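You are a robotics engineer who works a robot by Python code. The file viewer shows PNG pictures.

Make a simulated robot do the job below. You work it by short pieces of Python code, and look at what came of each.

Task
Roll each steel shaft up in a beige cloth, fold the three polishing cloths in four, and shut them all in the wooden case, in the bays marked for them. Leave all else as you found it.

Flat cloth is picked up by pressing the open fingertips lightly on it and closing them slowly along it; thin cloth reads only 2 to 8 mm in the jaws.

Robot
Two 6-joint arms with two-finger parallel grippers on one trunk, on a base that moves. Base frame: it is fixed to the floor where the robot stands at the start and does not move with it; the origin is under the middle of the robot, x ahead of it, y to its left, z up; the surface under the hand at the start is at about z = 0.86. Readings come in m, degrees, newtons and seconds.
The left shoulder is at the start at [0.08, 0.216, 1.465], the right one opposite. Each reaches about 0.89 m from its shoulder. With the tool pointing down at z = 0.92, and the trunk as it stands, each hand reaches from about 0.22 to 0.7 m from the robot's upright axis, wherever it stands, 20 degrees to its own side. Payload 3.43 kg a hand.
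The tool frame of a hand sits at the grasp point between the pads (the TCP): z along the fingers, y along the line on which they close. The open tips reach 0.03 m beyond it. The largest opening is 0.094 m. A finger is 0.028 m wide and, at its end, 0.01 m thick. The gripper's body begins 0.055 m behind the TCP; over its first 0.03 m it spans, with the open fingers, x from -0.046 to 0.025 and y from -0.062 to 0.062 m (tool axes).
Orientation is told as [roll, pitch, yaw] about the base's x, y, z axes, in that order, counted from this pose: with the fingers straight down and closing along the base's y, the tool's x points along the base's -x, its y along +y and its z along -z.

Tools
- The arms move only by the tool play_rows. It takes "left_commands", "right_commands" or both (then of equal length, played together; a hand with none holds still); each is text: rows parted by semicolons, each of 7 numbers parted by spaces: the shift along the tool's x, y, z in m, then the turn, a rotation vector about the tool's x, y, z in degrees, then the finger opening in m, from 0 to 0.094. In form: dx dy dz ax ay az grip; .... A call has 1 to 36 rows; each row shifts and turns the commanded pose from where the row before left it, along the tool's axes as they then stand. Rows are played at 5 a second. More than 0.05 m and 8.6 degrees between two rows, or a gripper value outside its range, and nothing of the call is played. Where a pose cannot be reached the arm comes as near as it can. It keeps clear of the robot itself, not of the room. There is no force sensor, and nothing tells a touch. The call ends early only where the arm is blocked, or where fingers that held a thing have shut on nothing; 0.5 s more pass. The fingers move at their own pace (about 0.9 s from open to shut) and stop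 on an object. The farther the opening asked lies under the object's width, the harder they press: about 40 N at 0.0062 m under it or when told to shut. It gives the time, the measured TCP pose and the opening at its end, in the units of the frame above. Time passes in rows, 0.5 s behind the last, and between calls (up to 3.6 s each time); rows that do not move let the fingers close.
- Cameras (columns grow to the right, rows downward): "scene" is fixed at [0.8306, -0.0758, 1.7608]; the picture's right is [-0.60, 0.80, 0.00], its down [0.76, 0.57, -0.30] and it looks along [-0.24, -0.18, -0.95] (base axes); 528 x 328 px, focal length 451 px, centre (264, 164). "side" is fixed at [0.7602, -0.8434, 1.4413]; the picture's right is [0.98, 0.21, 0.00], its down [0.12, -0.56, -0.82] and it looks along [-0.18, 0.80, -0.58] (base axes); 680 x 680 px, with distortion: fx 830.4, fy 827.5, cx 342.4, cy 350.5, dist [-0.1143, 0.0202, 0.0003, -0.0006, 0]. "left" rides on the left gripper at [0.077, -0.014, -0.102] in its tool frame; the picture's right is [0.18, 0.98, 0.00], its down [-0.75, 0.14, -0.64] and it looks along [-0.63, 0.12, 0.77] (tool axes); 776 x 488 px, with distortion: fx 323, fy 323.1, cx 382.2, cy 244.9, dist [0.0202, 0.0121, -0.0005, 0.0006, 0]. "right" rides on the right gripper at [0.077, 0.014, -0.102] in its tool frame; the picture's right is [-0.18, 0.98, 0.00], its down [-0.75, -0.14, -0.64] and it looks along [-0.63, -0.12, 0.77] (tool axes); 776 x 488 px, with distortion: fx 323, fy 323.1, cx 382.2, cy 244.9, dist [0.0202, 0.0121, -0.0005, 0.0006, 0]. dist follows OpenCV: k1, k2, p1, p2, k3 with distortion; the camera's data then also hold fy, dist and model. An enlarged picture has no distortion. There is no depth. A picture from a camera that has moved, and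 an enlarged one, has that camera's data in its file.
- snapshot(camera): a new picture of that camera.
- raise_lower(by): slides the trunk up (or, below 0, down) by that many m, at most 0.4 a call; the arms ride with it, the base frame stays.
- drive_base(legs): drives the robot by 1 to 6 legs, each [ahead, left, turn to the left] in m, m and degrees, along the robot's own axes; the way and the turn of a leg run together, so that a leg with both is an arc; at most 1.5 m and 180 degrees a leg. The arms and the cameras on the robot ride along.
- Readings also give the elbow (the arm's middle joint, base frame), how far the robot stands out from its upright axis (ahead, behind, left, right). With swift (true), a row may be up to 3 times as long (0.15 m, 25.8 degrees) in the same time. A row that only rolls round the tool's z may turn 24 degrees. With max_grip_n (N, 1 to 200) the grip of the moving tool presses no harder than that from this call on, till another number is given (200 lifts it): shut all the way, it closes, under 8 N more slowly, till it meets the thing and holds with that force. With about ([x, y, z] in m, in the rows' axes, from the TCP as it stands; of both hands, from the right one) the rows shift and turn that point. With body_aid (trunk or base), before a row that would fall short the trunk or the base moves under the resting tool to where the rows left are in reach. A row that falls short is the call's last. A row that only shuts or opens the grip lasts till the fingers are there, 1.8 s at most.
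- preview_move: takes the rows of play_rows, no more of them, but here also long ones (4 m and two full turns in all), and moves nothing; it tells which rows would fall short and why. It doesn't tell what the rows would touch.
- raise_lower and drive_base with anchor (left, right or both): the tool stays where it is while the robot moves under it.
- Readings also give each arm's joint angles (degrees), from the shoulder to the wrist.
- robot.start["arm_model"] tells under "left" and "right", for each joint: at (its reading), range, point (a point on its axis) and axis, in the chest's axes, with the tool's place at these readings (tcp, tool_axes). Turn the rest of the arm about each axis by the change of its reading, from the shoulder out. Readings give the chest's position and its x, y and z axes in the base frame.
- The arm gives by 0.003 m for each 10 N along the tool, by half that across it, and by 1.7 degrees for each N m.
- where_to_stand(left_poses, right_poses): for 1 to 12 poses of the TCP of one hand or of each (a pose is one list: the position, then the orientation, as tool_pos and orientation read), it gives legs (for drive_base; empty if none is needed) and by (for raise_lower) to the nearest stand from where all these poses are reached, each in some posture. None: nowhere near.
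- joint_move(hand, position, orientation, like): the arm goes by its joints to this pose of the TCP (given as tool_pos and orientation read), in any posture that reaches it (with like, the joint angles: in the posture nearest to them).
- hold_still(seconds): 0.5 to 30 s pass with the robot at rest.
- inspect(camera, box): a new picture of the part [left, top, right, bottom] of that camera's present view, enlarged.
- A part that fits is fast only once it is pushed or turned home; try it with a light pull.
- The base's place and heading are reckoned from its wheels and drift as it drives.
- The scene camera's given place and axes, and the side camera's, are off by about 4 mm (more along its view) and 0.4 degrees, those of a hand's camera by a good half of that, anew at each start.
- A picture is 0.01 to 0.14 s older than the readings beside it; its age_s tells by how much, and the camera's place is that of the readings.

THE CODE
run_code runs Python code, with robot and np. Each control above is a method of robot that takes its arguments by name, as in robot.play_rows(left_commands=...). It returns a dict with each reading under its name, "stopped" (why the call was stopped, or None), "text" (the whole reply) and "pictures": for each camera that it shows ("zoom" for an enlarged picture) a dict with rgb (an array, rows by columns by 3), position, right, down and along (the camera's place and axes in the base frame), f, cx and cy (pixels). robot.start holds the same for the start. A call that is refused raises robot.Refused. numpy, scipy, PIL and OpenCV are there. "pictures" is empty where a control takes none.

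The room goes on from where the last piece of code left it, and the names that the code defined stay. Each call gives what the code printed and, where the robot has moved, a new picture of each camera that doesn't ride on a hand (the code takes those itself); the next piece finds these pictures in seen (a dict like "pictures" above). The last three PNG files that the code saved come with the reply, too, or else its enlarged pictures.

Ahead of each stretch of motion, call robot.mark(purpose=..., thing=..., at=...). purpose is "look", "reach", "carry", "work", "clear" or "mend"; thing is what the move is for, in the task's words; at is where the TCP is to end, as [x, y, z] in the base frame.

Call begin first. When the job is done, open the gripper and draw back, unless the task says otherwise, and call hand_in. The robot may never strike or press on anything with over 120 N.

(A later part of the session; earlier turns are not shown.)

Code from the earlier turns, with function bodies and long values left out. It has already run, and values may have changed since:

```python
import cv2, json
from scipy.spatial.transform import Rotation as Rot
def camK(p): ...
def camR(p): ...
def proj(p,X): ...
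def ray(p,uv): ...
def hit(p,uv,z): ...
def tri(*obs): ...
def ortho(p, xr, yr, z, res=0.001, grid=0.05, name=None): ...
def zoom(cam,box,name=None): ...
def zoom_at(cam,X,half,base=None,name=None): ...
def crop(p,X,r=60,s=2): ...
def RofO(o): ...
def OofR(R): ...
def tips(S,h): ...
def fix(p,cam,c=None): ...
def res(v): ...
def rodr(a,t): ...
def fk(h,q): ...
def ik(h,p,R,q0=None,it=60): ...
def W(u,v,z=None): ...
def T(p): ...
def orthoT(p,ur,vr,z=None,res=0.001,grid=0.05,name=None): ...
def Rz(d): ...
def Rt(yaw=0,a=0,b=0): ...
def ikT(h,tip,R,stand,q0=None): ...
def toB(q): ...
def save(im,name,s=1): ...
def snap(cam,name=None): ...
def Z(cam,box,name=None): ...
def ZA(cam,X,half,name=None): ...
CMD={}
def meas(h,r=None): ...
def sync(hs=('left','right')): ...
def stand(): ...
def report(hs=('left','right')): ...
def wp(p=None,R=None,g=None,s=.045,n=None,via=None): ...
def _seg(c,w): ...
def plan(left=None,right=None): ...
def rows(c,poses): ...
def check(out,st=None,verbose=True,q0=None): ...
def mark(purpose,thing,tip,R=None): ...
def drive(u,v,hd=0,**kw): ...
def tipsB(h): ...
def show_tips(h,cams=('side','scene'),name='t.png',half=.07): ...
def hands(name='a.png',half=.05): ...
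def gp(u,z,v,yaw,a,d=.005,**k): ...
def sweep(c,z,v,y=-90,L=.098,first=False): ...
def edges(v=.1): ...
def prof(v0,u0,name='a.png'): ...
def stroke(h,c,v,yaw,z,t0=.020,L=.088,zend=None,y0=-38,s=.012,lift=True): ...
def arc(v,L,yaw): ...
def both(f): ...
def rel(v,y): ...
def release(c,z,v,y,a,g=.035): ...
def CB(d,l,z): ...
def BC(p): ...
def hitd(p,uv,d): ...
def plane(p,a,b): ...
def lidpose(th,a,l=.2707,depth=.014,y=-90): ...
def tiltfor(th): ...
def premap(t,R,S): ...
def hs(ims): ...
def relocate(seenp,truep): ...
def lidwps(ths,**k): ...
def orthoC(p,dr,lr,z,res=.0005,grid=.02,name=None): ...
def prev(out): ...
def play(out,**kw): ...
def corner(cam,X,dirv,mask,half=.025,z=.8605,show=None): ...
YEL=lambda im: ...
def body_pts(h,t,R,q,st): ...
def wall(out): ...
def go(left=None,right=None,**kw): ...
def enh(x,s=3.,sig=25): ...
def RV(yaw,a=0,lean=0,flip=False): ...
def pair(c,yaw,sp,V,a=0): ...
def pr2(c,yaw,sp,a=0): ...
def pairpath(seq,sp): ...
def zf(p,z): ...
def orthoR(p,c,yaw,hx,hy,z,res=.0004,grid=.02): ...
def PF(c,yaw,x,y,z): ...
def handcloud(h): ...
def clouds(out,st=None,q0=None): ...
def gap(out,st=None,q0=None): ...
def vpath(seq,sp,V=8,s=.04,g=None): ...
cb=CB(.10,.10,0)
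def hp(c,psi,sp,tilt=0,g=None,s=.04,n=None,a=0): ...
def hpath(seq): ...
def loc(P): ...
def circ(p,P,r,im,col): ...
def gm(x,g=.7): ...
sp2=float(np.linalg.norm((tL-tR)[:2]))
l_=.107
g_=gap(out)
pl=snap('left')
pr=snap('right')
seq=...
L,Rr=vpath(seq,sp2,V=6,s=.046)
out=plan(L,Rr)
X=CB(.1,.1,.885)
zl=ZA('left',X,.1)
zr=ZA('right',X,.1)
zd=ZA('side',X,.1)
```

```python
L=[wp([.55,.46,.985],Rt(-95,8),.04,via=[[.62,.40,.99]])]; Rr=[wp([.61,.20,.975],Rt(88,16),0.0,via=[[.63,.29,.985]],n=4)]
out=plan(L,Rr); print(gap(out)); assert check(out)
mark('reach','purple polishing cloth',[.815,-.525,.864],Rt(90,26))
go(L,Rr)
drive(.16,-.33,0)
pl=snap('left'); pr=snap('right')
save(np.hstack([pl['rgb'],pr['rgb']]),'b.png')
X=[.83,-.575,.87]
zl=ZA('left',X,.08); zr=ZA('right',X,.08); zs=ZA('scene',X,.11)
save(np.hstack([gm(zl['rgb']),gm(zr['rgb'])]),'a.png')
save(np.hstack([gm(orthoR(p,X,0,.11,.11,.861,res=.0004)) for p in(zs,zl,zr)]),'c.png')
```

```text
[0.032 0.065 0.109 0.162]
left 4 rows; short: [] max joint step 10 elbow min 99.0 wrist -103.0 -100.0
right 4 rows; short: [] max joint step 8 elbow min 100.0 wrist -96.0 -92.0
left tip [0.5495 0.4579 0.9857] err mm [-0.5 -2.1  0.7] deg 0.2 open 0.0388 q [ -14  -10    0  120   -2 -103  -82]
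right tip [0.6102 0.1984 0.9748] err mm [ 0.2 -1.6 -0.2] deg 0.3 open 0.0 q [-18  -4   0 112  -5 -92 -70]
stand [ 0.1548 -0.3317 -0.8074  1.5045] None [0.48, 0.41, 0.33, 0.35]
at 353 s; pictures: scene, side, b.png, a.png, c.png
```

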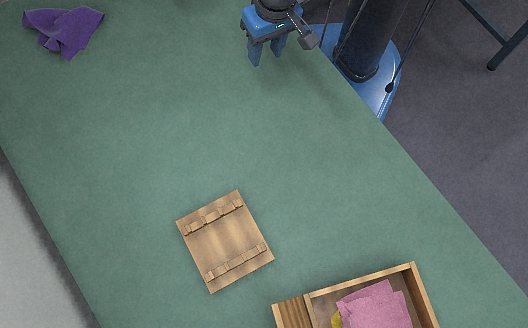

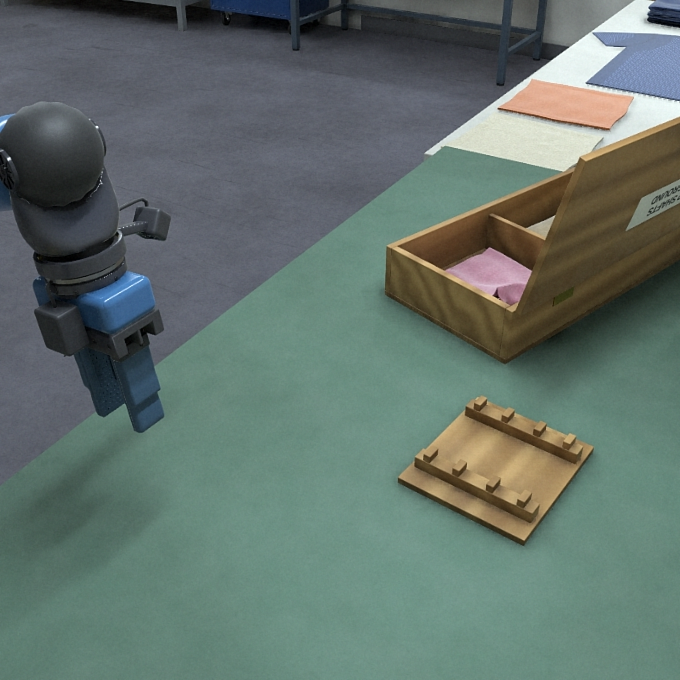

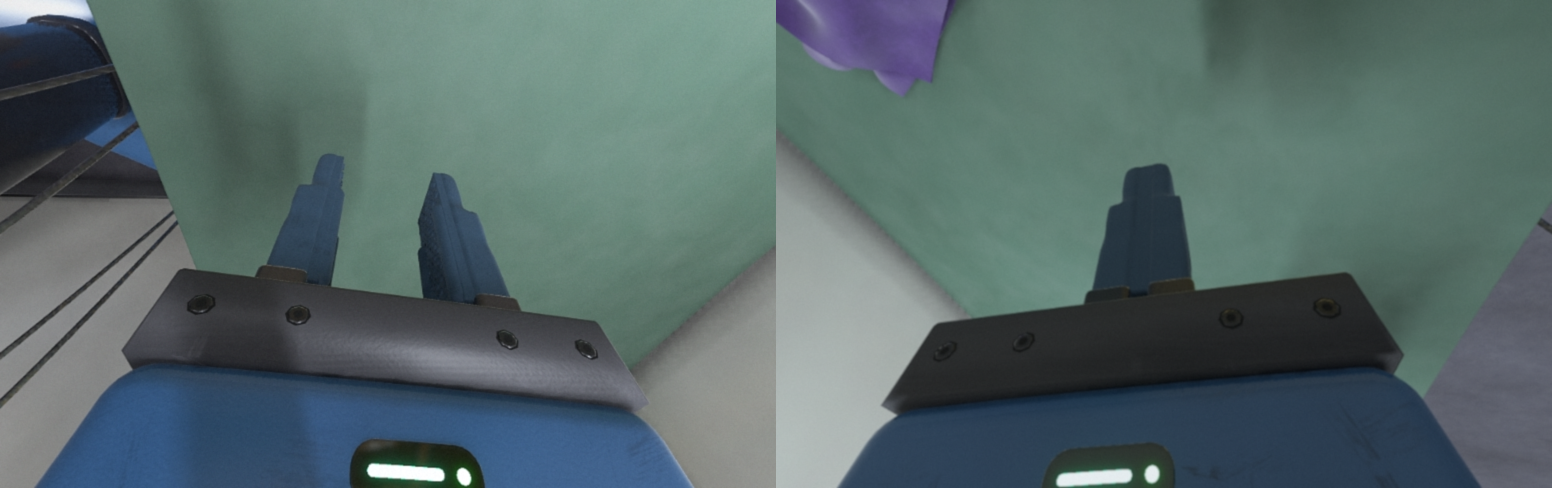

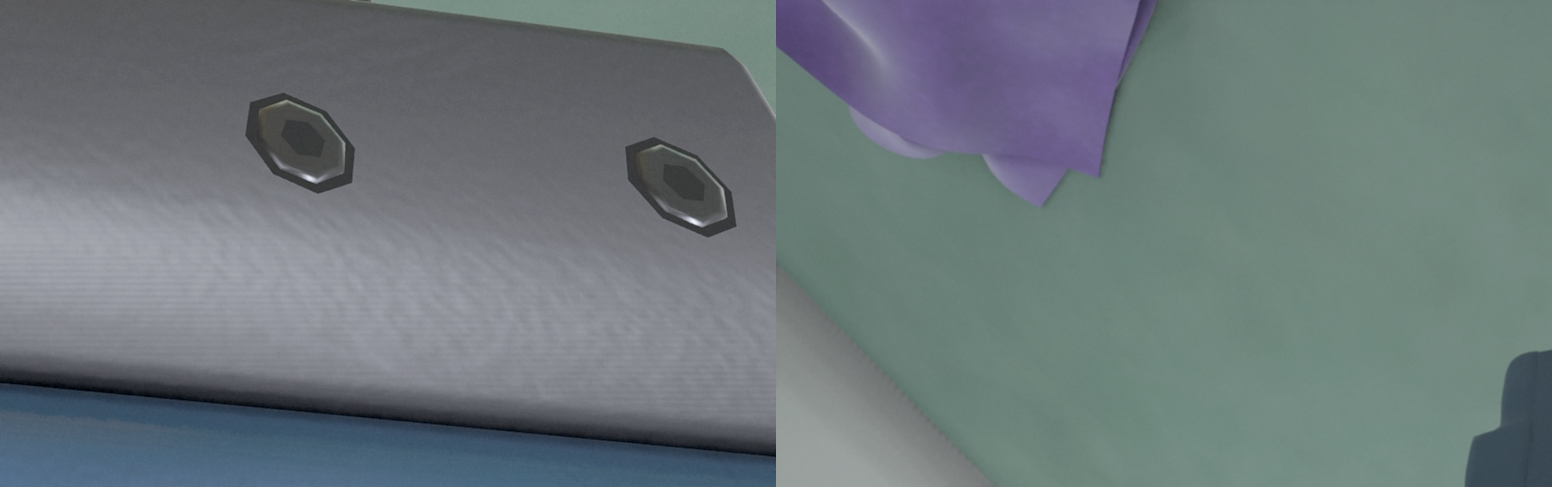

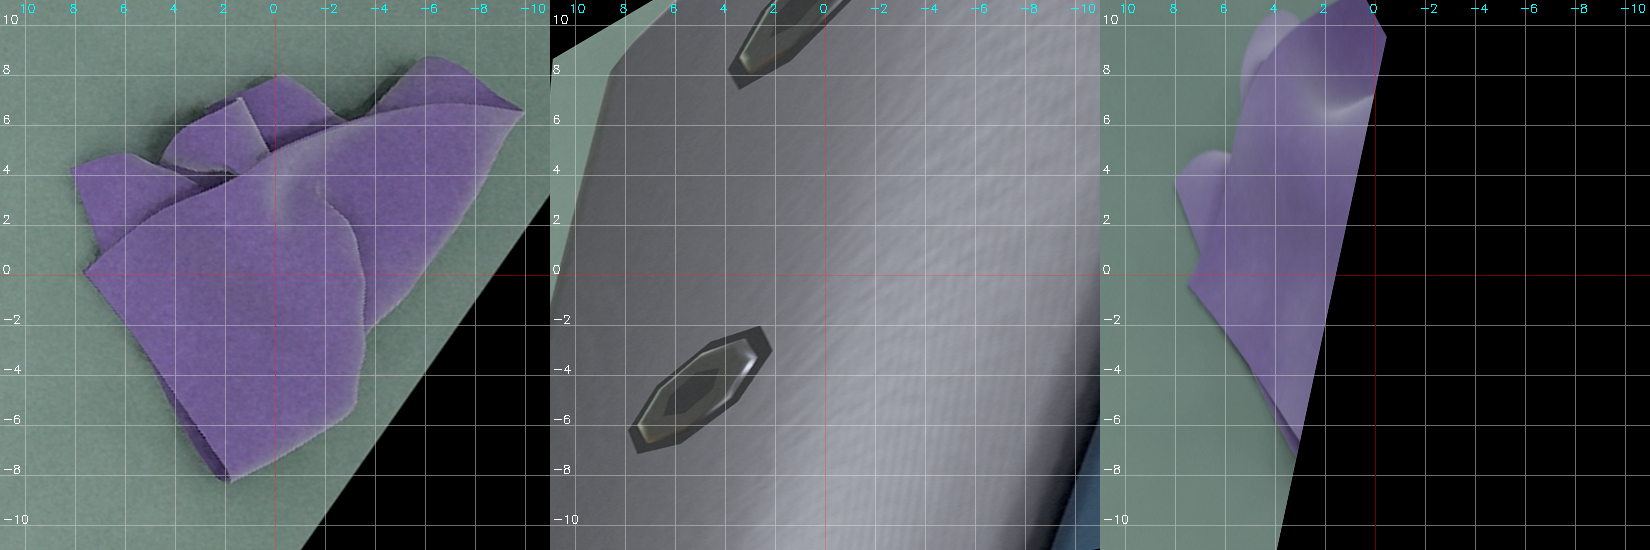

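```python
show_tips('left',cams=('side','scene'),name='c.png',half=.05)
```

```text
side scale 1.0 offset 0 [[191.0, 355.0], [332.0, 258.0], [360.0, 427.0], [501.0, 326.0]]
scene scale 2.073 offset 680 [[622.0, 229.0], [716.0, 373.0], [395.0, 321.0], [488.0, 467.0]]
at 353 s; pictures: c.png
```

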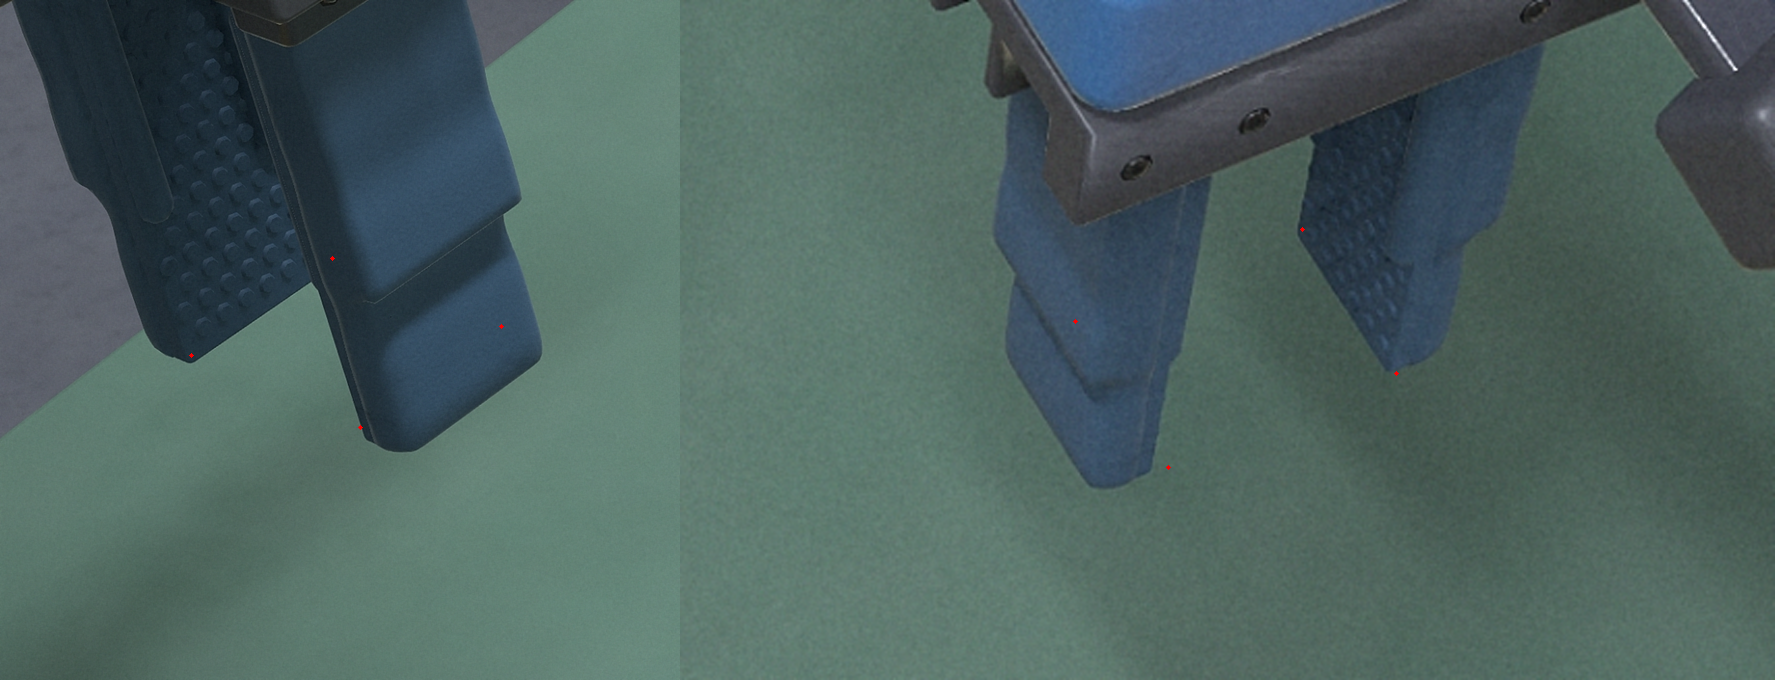

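```python
relocate([np.array([.797,-.5,0])],[np.array([.8,-.5,0])])
p0=np.array([.824,-.517,.865]); p1=np.array([.655,-.385,.8635])
Rr=[wp(p0+[0,0,.03],Rt(90,26),0.,via=[[.74,-.48,.97],[.815,-.512,.94]]),wp(p0,s=.02),wp(p1,Rt(100,10),s=.03),wp(p1+[-.005,0,.045],Rt(100,6),s=.03)]
out=plan(None,Rr); print(gap(out)); assert check(out)
mark('work','purple polishing cloth',p1,Rt(100,10))
go(None,Rr)
X=[.70,-.43,.87]
zl=ZA('left',X,.09); zr=ZA('right',X,.11); zs=ZA('scene',X,.13); pr=snap('right')
save(np.hstack([gm(zl['rgb']),gm(pr['rgb'][:487])]),'a.png')
save(np.hstack([gm(orthoR(p,X,0,.13,.13,.861,res=.0004)) for p in(zs,pr)]),'b.png')
```

```text
turn 0.0 shift [-0.003  0.   ] resid mm [[0.0, 0.0]]
[0.175 0.195 0.216 0.227 0.238 0.244 0.243 0.243 0.232 0.219 0.206 0.19
 0.173 0.153 0.132 0.111 0.115 0.116]
right 18 rows; short: [] max joint step 13 elbow min 49.0 wrist -89.0 -49.0
right tip [ 0.6497 -0.3844  0.9086] err mm [-0.3  0.6  0.1] deg 0.2 open 0.0 q [-23  11   0  84  -2 -89 -78]
at 357 s; pictures: scene, side, a.png, b.png
```

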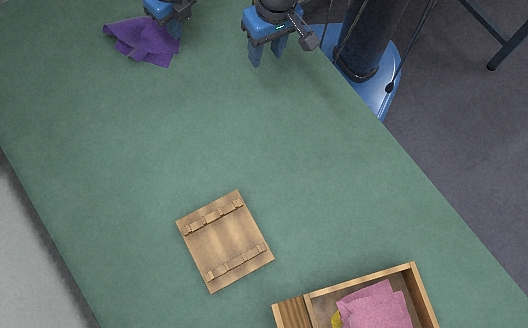

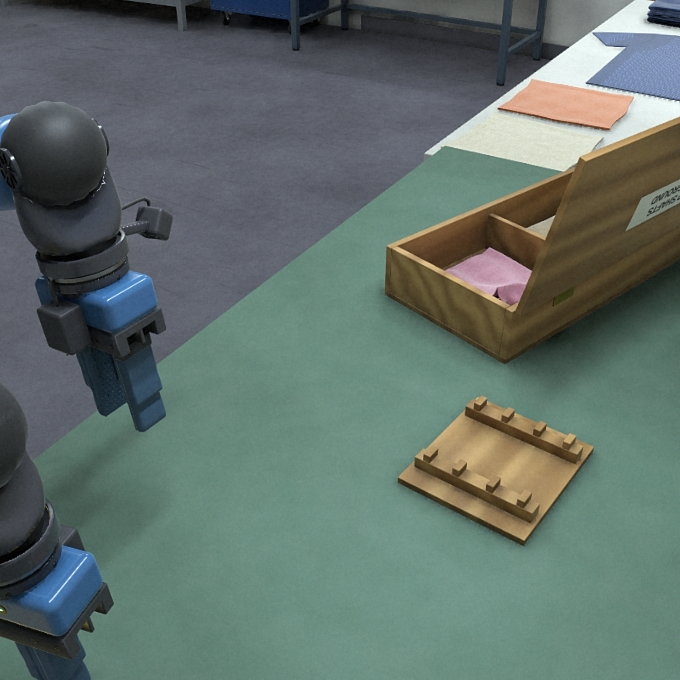

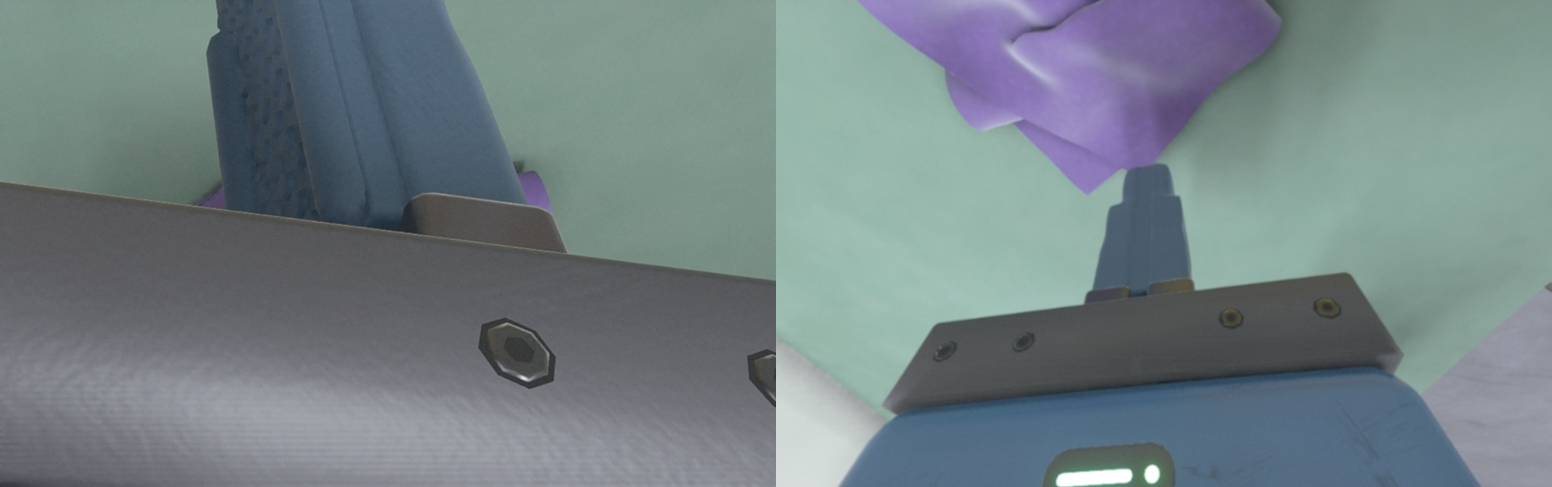

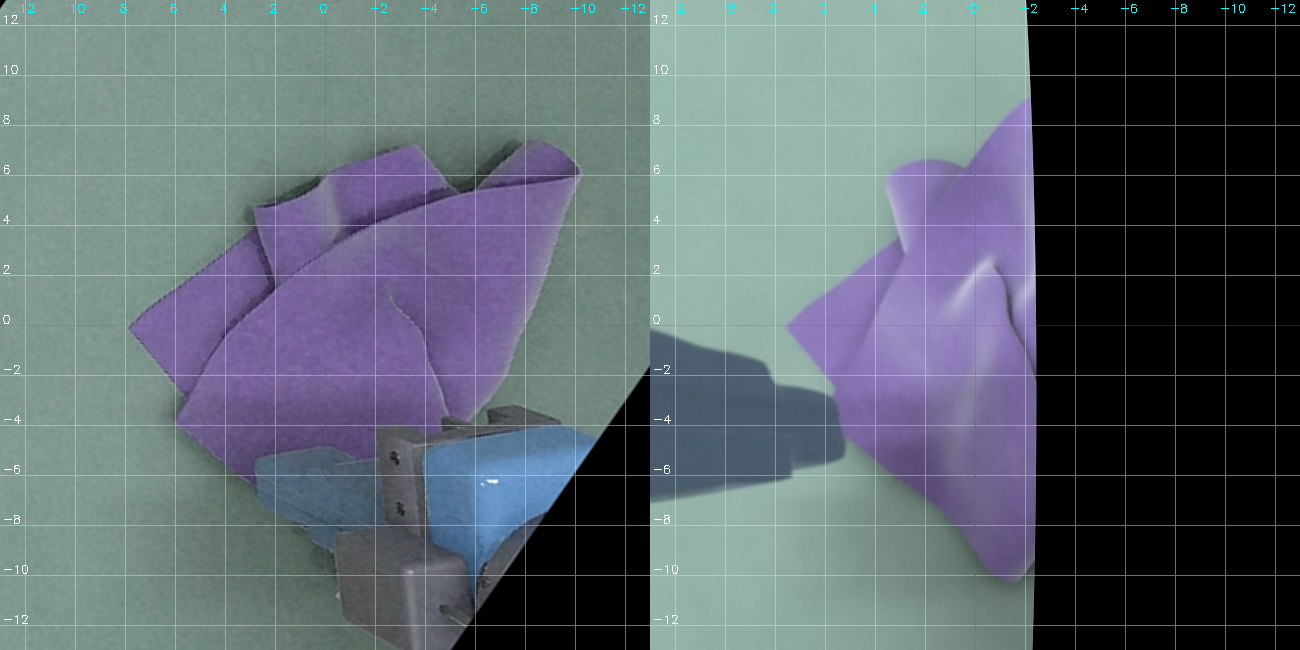

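```python
V2=np.array([.699,-.352,0]); d_=Rz(-52)@np.array([1.,0,0]); n_=Rz(-52)@np.array([0,-1.,0])
tL=zf(V2+.025*d_+.006*n_,.8592); RL5=Rz(-52)@Rt(-90)
L=[wp([.60,-.22,.975],Rt(-110,5),.036),wp(zf(tL,.90),RL5,.036,via=[[.69,-.32,.96]])]
Rr=[wp([.585,-.47,.975],Rt(80,12),.03,via=[[.63,-.41,.96]]),wp([.545,-.535,1.01],Rt(60,22),.04)]
out=plan(L+[wp(tL)],Rr); g_=gap(out); print(g_,wall(out)); assert check(out) and g_.min()>.015
mark('reach','purple polishing cloth',tL,RL5)
go(L,Rr); sync()
pl=snap('left')
save(gm(pl['rgb']),'b.png')
save(np.hstack([gm(orthoR(p,tL,-52,.07,.07,.861,res=.0002,grid=.01)) for p in(pl,ZA('scene',zf(tL,.87),.08))]),'a.png')
```

```text
[0.113 0.127 0.152 0.142 0.137 0.139 0.149 0.153 0.148] (np.float64(-0.6472724133595217), np.float64(0.8145244939541396))
left 9 rows; short: [] max joint step 18 elbow min 31.0 wrist -104.0 -69.0
right 9 rows; short: [] max joint step 12 elbow min 96.0 wrist -97.0 -89.0
left tip [ 0.7099 -0.3748  0.8999] err mm [ 0.3  0.6 -0.1] deg 0.3 open 0.0358 q [ -28   33    0   49    0  -81 -113]
right tip [ 0.5453 -0.5347  1.0104] err mm [0.3 0.3 0.4] deg 0.3 open 0.0385 q [ -4 -20   0 131  -2 -89 -57]
at 359 s; pictures: scene, side, b.png, a.png
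```

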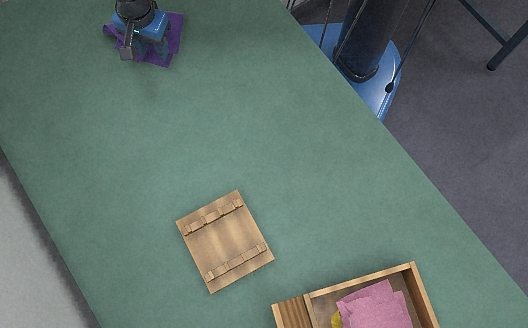

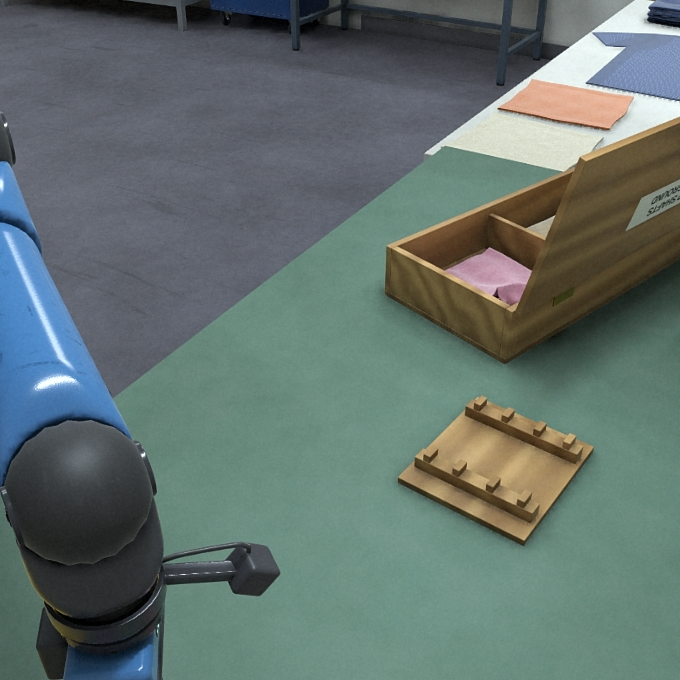

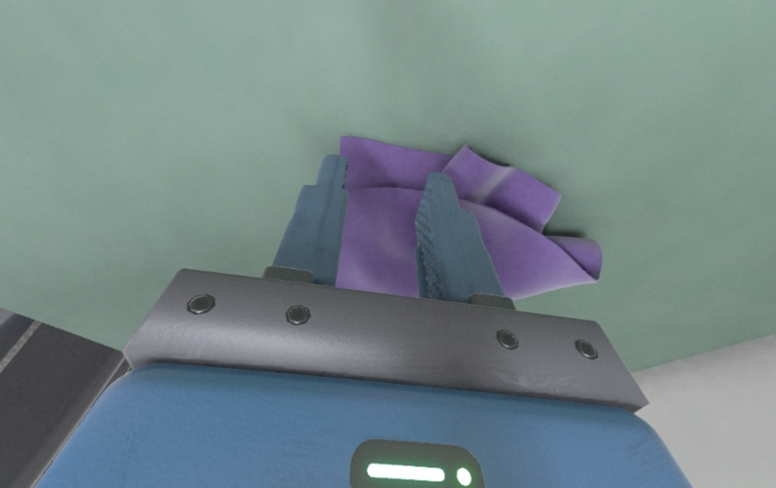

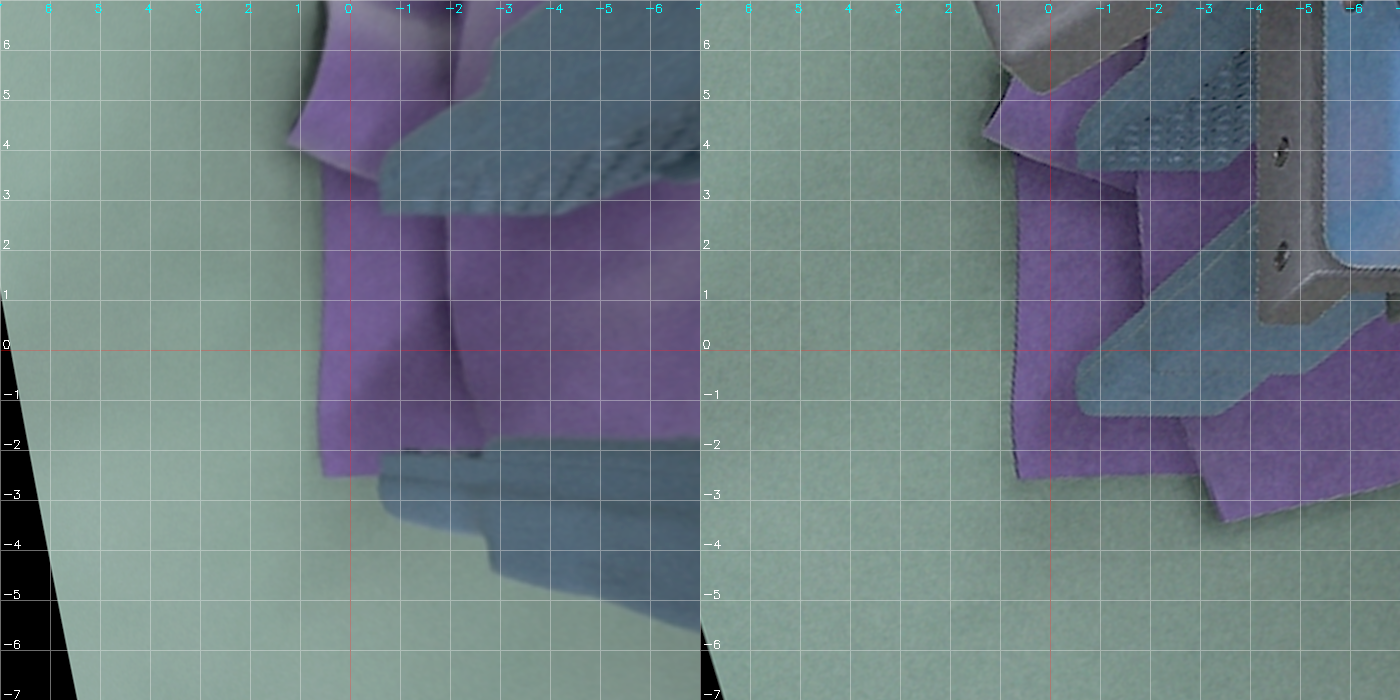

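```python
tL2=PF(tL,-52,.002,.003,.8590)
go([wp(tL2+[0,0,.008],RL5,.042,s=.02),wp(tL2,n=1),wp(g=0.,n=8),wp(n=2)])
pl=snap('left')
save(np.hstack([gm(pl['rgb'][:487]),gm(ZA('left',meas('left')[0],.04)['rgb'])]),'b.png')
save(gm(ZA('scene',zf(tL,.87),.1)['rgb']),'a.png',2)
```

```text
left tip [ 0.7145 -0.3754  0.8625] err mm [ 1.2 -0.2  3.5] deg 0.3 open 0.0022 q [ -28   39    0   30    0  -68 -113]
at 364 s; pictures: scene, side, b.png, a.png
```

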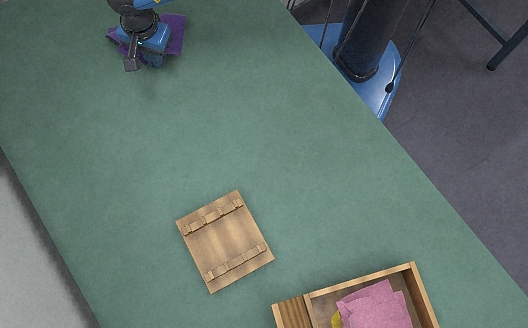

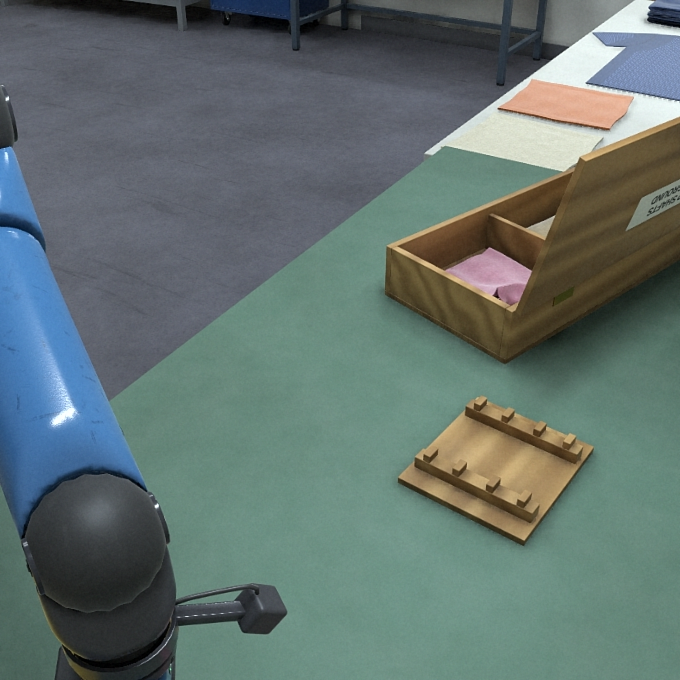

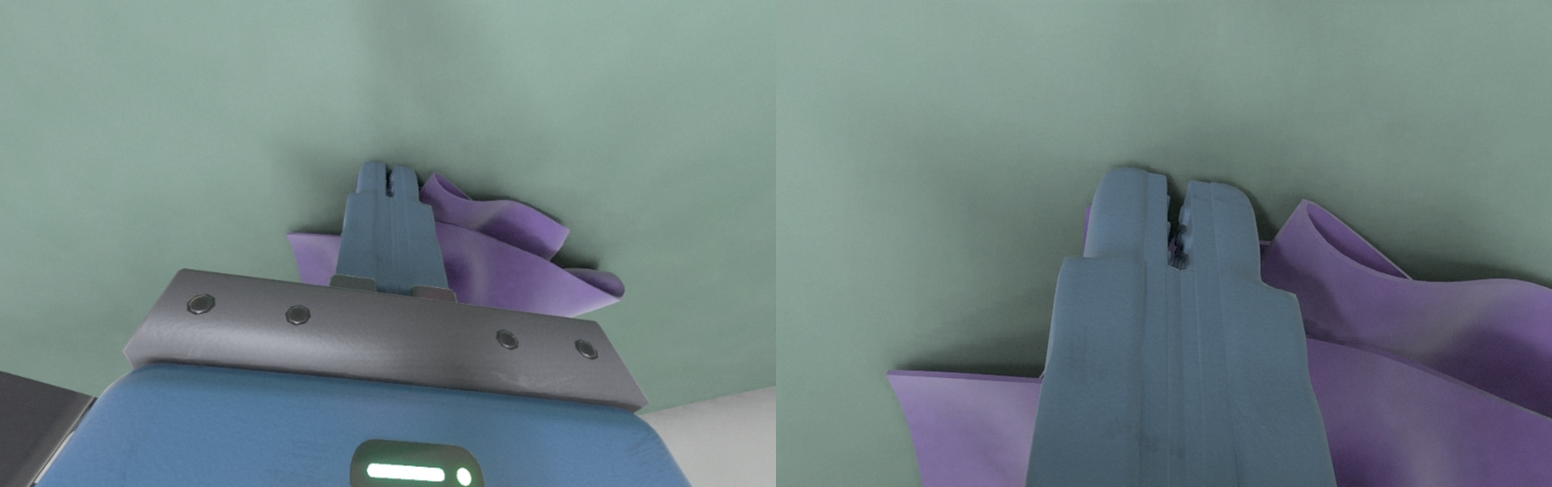

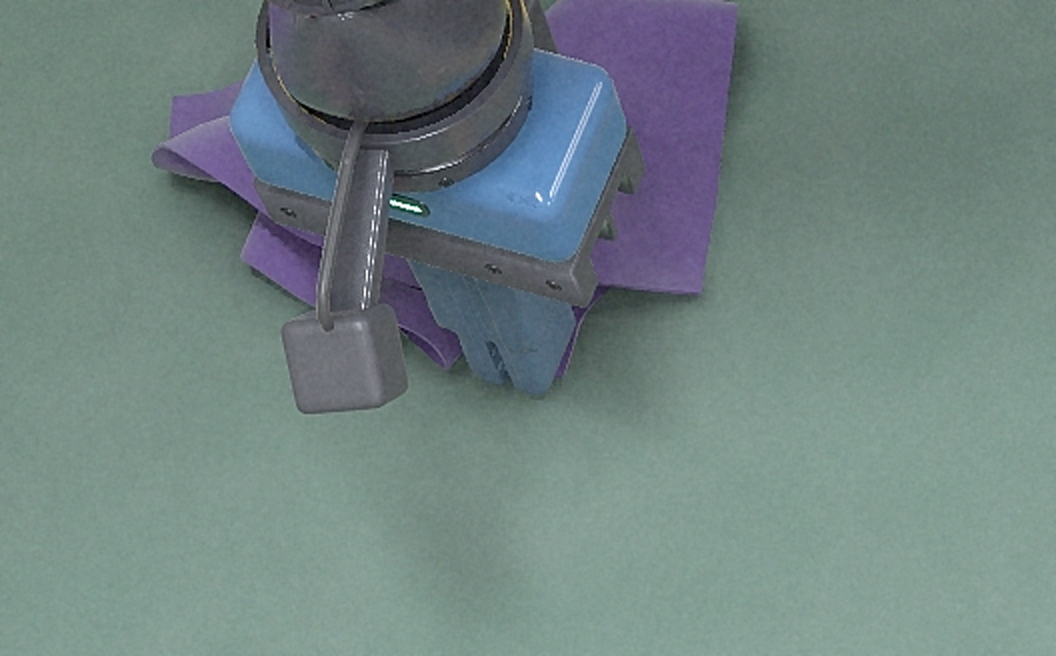

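```python
def tiltR(R,deg,az):
    "lean the fingers by deg toward bench azimuth az"
    ax=np.array([np.sin(np.radians(az)),-np.cos(np.radians(az)),0]); return Rot.from_rotvec(ax*np.radians(deg)).as_matrix()@R
Hh=np.array([.725,-.27,1.205]); RH=tiltR(Rz(-42)@Rt(-90),29,-18)
L=[wp([.716,-.372,.90],RL5,s=.03),wp(Hh,RH,via=[[.72,-.35,1.08]],s=.04)]
out=plan(L); g_=gap(out); print(g_); assert check(out)
mark('work','purple polishing cloth',Hh,RH)
go(L)
robot.hold_still(seconds=.5)
pl=snap('left'); pr=snap('right')
save(np.hstack([gm(pl['rgb']),gm(pr['rgb'])]),'b.png')
Xh=[.72,-.28,1.02]
save(np.hstack([gm(ZA('side',Xh,.17)['rgb']),cv2.resize(gm(ZA('scene',Xh,.15)['rgb']),(1094,680))]),'a.png')
```

```text
[0.153 0.157 0.163 0.163 0.168 0.176 0.189 0.205 0.223 0.238 0.253]
left 11 rows; short: [] max joint step 15 elbow min 38.0 wrist -113.0 -75.0
left tip [ 0.7245 -0.2692  1.2053] err mm [-0.5  0.8  0.3] deg 0.2 open 0.0022 q [ -17   22    0  120    0 -113 -114]
at 372 s; pictures: scene, side, b.png, a.png
```

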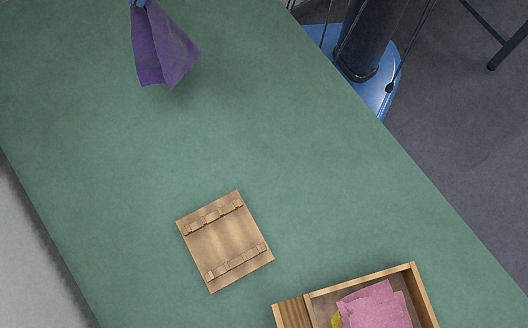

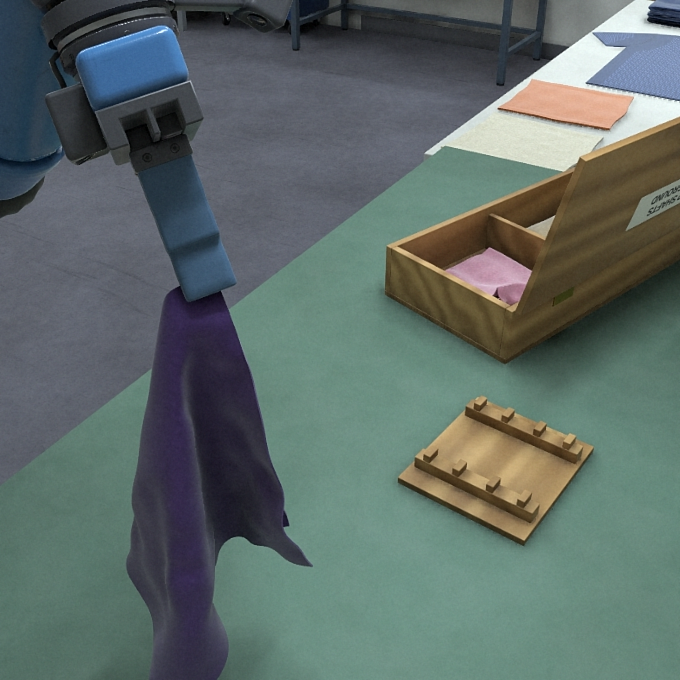

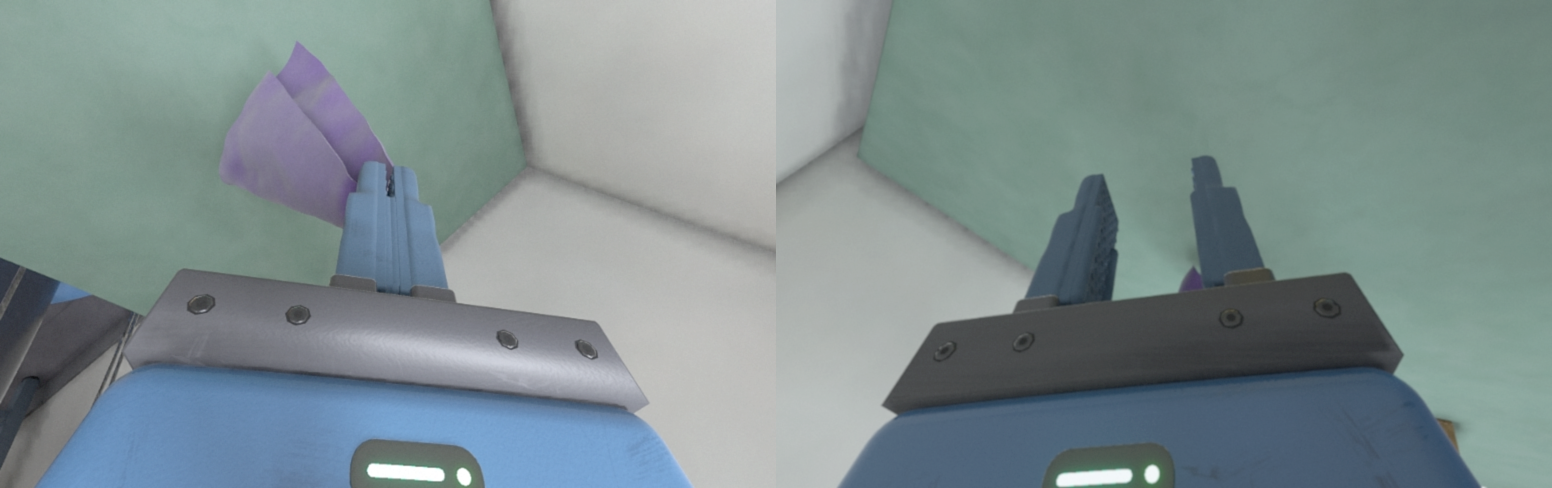

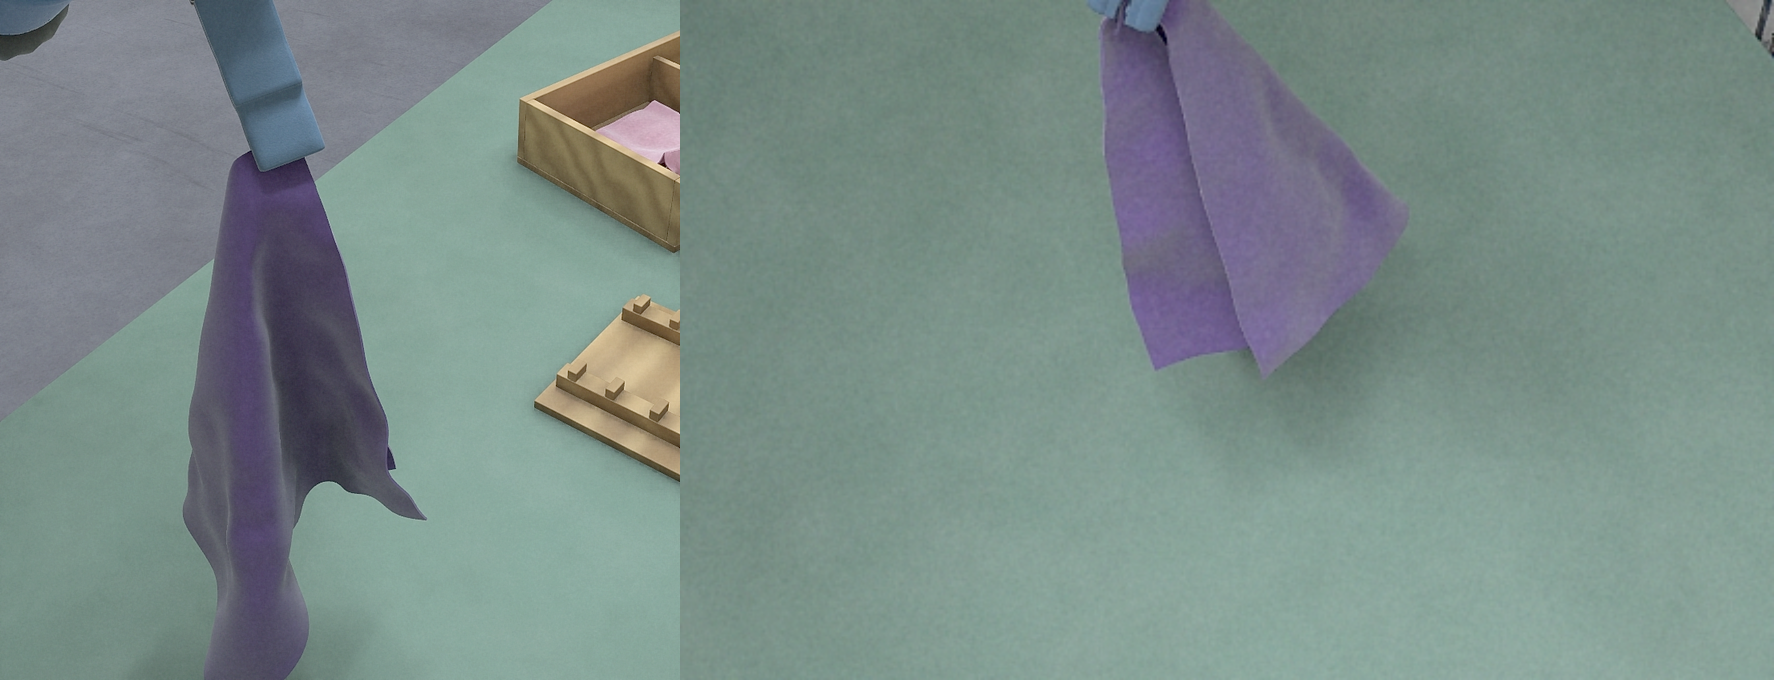

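```python
Xh=[.73,-.24,1.02]
zs=ZA('scene',Xh,.10); zl=ZA('left',[.72,-.25,1.02],.09); zd=ZA('side',[.74,-.26,1.02],.10)
save(gm(zs['rgb']),'a.png',2); save(gm(zl['rgb']),'b.png'); save(gm(zd['rgb']),'c.png')
ps=snap('scene'); pd=snap('side'); pl=snap('left')
for nm,obs in dict(A=((ps,(141,87)),(pl,(297,40)),(pd,(313,567))),B=((ps,(171.5,91)),(pl,(268,70)),(pd,(289,526))),fold=((ps,(201,52)),(pl,(220,176)))).items():
    print(nm,tri(*obs))
```

```text
A (array([ 0.7768, -0.252 ,  0.9956]), [6.6, 20.5, 8.9])
B (array([ 0.7381, -0.2339,  0.9895]), [2.8, 8.5, 3.3])
fold (array([ 0.6341, -0.2925,  0.9461]), [0.8, 1.6])
at 375 s; pictures: a.png, b.png, c.png
```

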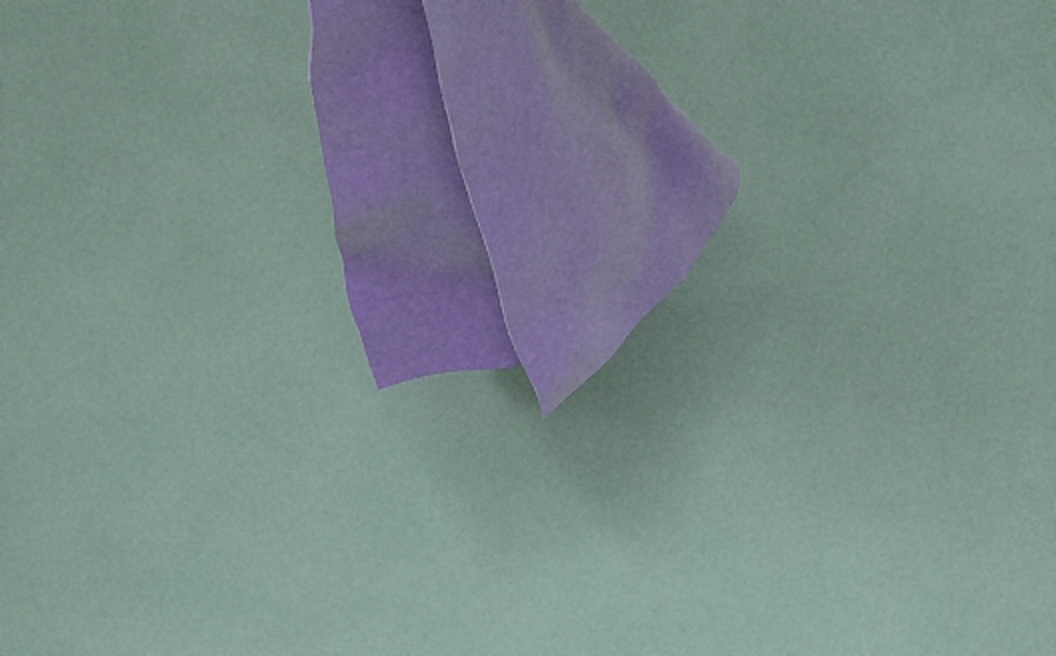

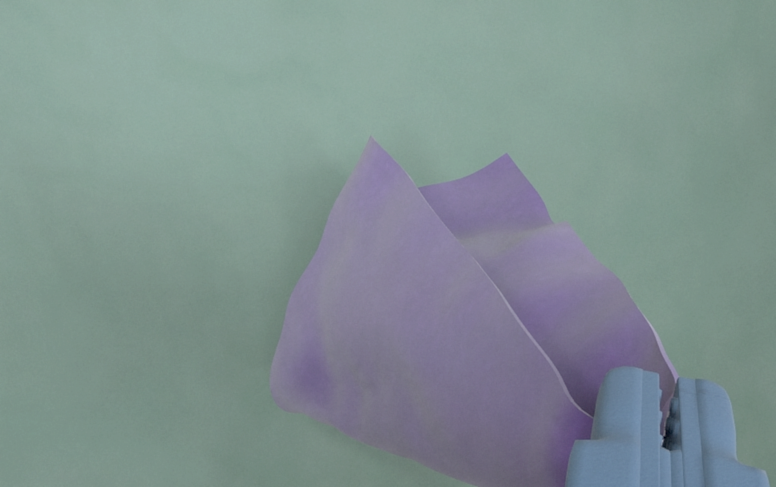

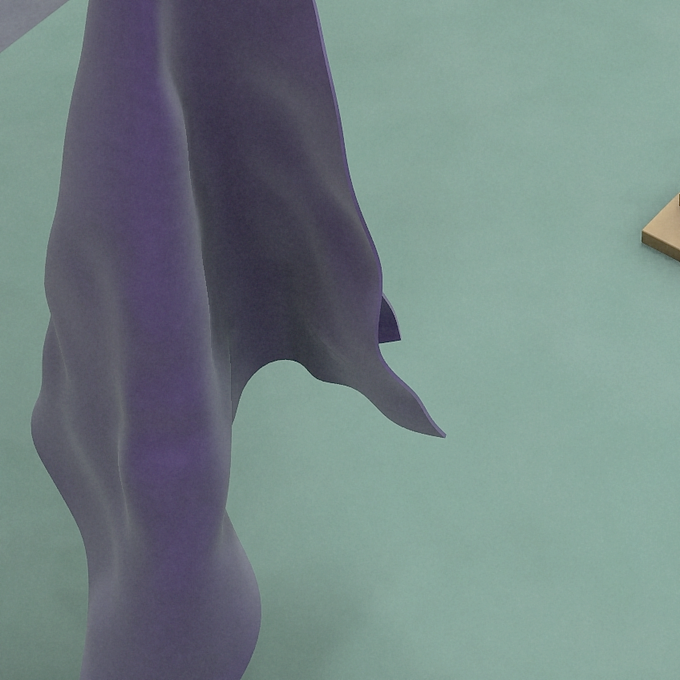

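```python
for nm,obs in dict(A=((zs,(189.5,194)),(zl,(507,153)),(zd,(446,436))),B=((zs,(272.5,208)),(zl,(371,136)),(zd,(401,341))),fold=((zs,(370,88)),(zl,(271,392)))).items():
    print(nm,tri(*obs))
def curve3(p1,pts1,p2,pts2):
    "3D points of a curve seen as polylines in two pictures"
    pts2=np.array(pts2,float); T=np.linspace(0,len(pts2)-1,400); C=np.c_[np.interp(T,np.arange(len(pts2)),pts2[:,0]),np.interp(T,np.arange(len(pts2)),pts2[:,1])]
    o=[]
    for a in pts1:
        best=min((tri((p1,a),(p2,c)) for c in C),key=lambda r:sum(r[1])); o.append(np.r_[best[0],sum(best[1])])
    return np.array(o)
# B held edge and B lower edge
print(curve3(zl,[(371,136),(417,187),(458,238),(510,305),(560,380),(590,414)],zs,np.array([(545,416),(515,352),(495,275),(462,175),(440,80),(422,0)])/2).round(3))
print(curve3(zl,[(371,136),(335,205),(312,268),(290,300),(271,392)],zs,np.array([(545,416),(610,357),(640,320),(690,272),(740,185)])/2).round(3))
print(curve3(zl,[(507,153),(470,177),(420,187)],zs,np.array([(379,388),(440,373),(515,366)])/2).round(3))
print(curve3(zl,[(507,153),(553,223),(570,224),(620,280),(655,335)],zs,np.array([(379,388),(345,290),(338,245),(322,165),(308,70),(312,0)])/2).round(3))
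```

```text
A (array([ 0.7773, -0.2633,  0.9992]), [1.2, 1.7, 1.2])
B (array([ 0.7393, -0.2308,  0.9891]), [1.4, 2.0, 1.1])
fold (array([ 0.6369, -0.2831,  0.9625]), [1.1, 1.8])
[[ 0.739 -0.23   0.998  0.   ]
 [ 0.734 -0.241  1.053  0.   ]
 [ 0.729 -0.249  1.092  0.1  ]
 [ 0.722 -0.253  1.147  0.   ]
 [ 0.719 -0.274  1.143 25.6  ]
 [ 0.719 -0.286  1.137 54.6  ]]
[[ 0.739 -0.231  0.989  3.3  ]
 [ 0.713 -0.243  0.975  0.1  ]
 [ 0.689 -0.257  0.964  0.1  ]
 [ 0.673 -0.26   0.965  0.1  ]
 [ 0.636 -0.286  0.952  0.2  ]]
[[ 0.777 -0.263  0.999  2.8  ]
 [ 0.762 -0.264  0.988  0.   ]
 [ 0.743 -0.255  0.987  0.   ]]
[[ 0.776 -0.262  1.005  0.   ]
 [ 0.766 -0.279  1.047  0.   ]
 [ 0.763 -0.272  1.079  0.   ]
 [ 0.752 -0.272  1.134  0.1  ]
 [ 0.744 -0.274  1.163 13.2  ]]
at 375 s; pictures: none, as the robot has not moved
```

```python
def rollrows(h,deg,n):
    t,R,g=CMD[h]; return [[t.copy(),R@Rot.from_rotvec([0,0,np.radians(-deg*(i+1)/n)]).as_matrix(),g] for i in range(n)]
RG=Rz(55)@Rt(0,72)
outR=plan(None,[wp([.645,-.425,1.025],RG,.036,n=11)])
out={'left':rollrows('left',205,len(outR['right'])),'right':outR['right']}
g_=gap(out); print(g_,wall(out)); assert check(out) and g_.min()>.02
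tx=prev(out); print(tx); assert 'every row is in reach' in tx
mark('reach','purple polishing cloth',[.735,-.30,1.0],RG)
play(out)
```

```text
[0.264 0.261 0.252 0.25  0.25  0.244 0.247 0.237 0.232 0.229 0.217] (np.float64(-0.6666518053358621), np.float64(0.7500961421386139))
left 11 rows; short: [] max joint step 19 elbow min 120.0 wrist -113.0 -113.0
right 11 rows; short: [] max joint step 7 elbow min 99.0 wrist -87.0 -68.0
every row is in reach
left tip [ 0.7239 -0.2689  1.2051] err mm [-1.1  1.1  0.1] deg 0.3 open 0.0021 q [ -17   22    0  120    0 -113   91]
right tip [ 0.6446 -0.4246  1.026 ] err mm [-0.4  0.4  1. ] deg 0.4 open 0.0356 q [ 12 -10   0  99  71 -68 -84]
at 378 s; pictures: scene, side
```

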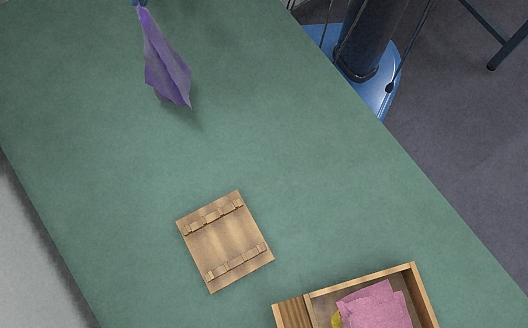

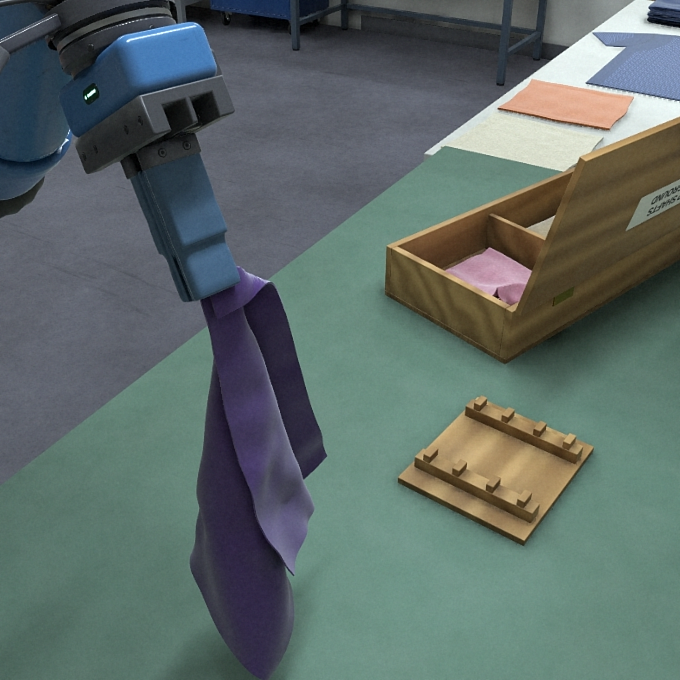

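```python
Xh=[.73,-.29,1.02]
pl=snap('left'); pr=snap('right')
save(np.hstack([gm(pl['rgb']),gm(pr['rgb'])]),'b.png')
zs=ZA('scene',Xh,.13); zd=ZA('side',Xh,.15)
save(np.hstack([gm(zd['rgb']),cv2.resize(gm(zs['rgb']),(1094,680))]),'a.png')
```

```text
at 384 s; pictures: b.png, a.png
```

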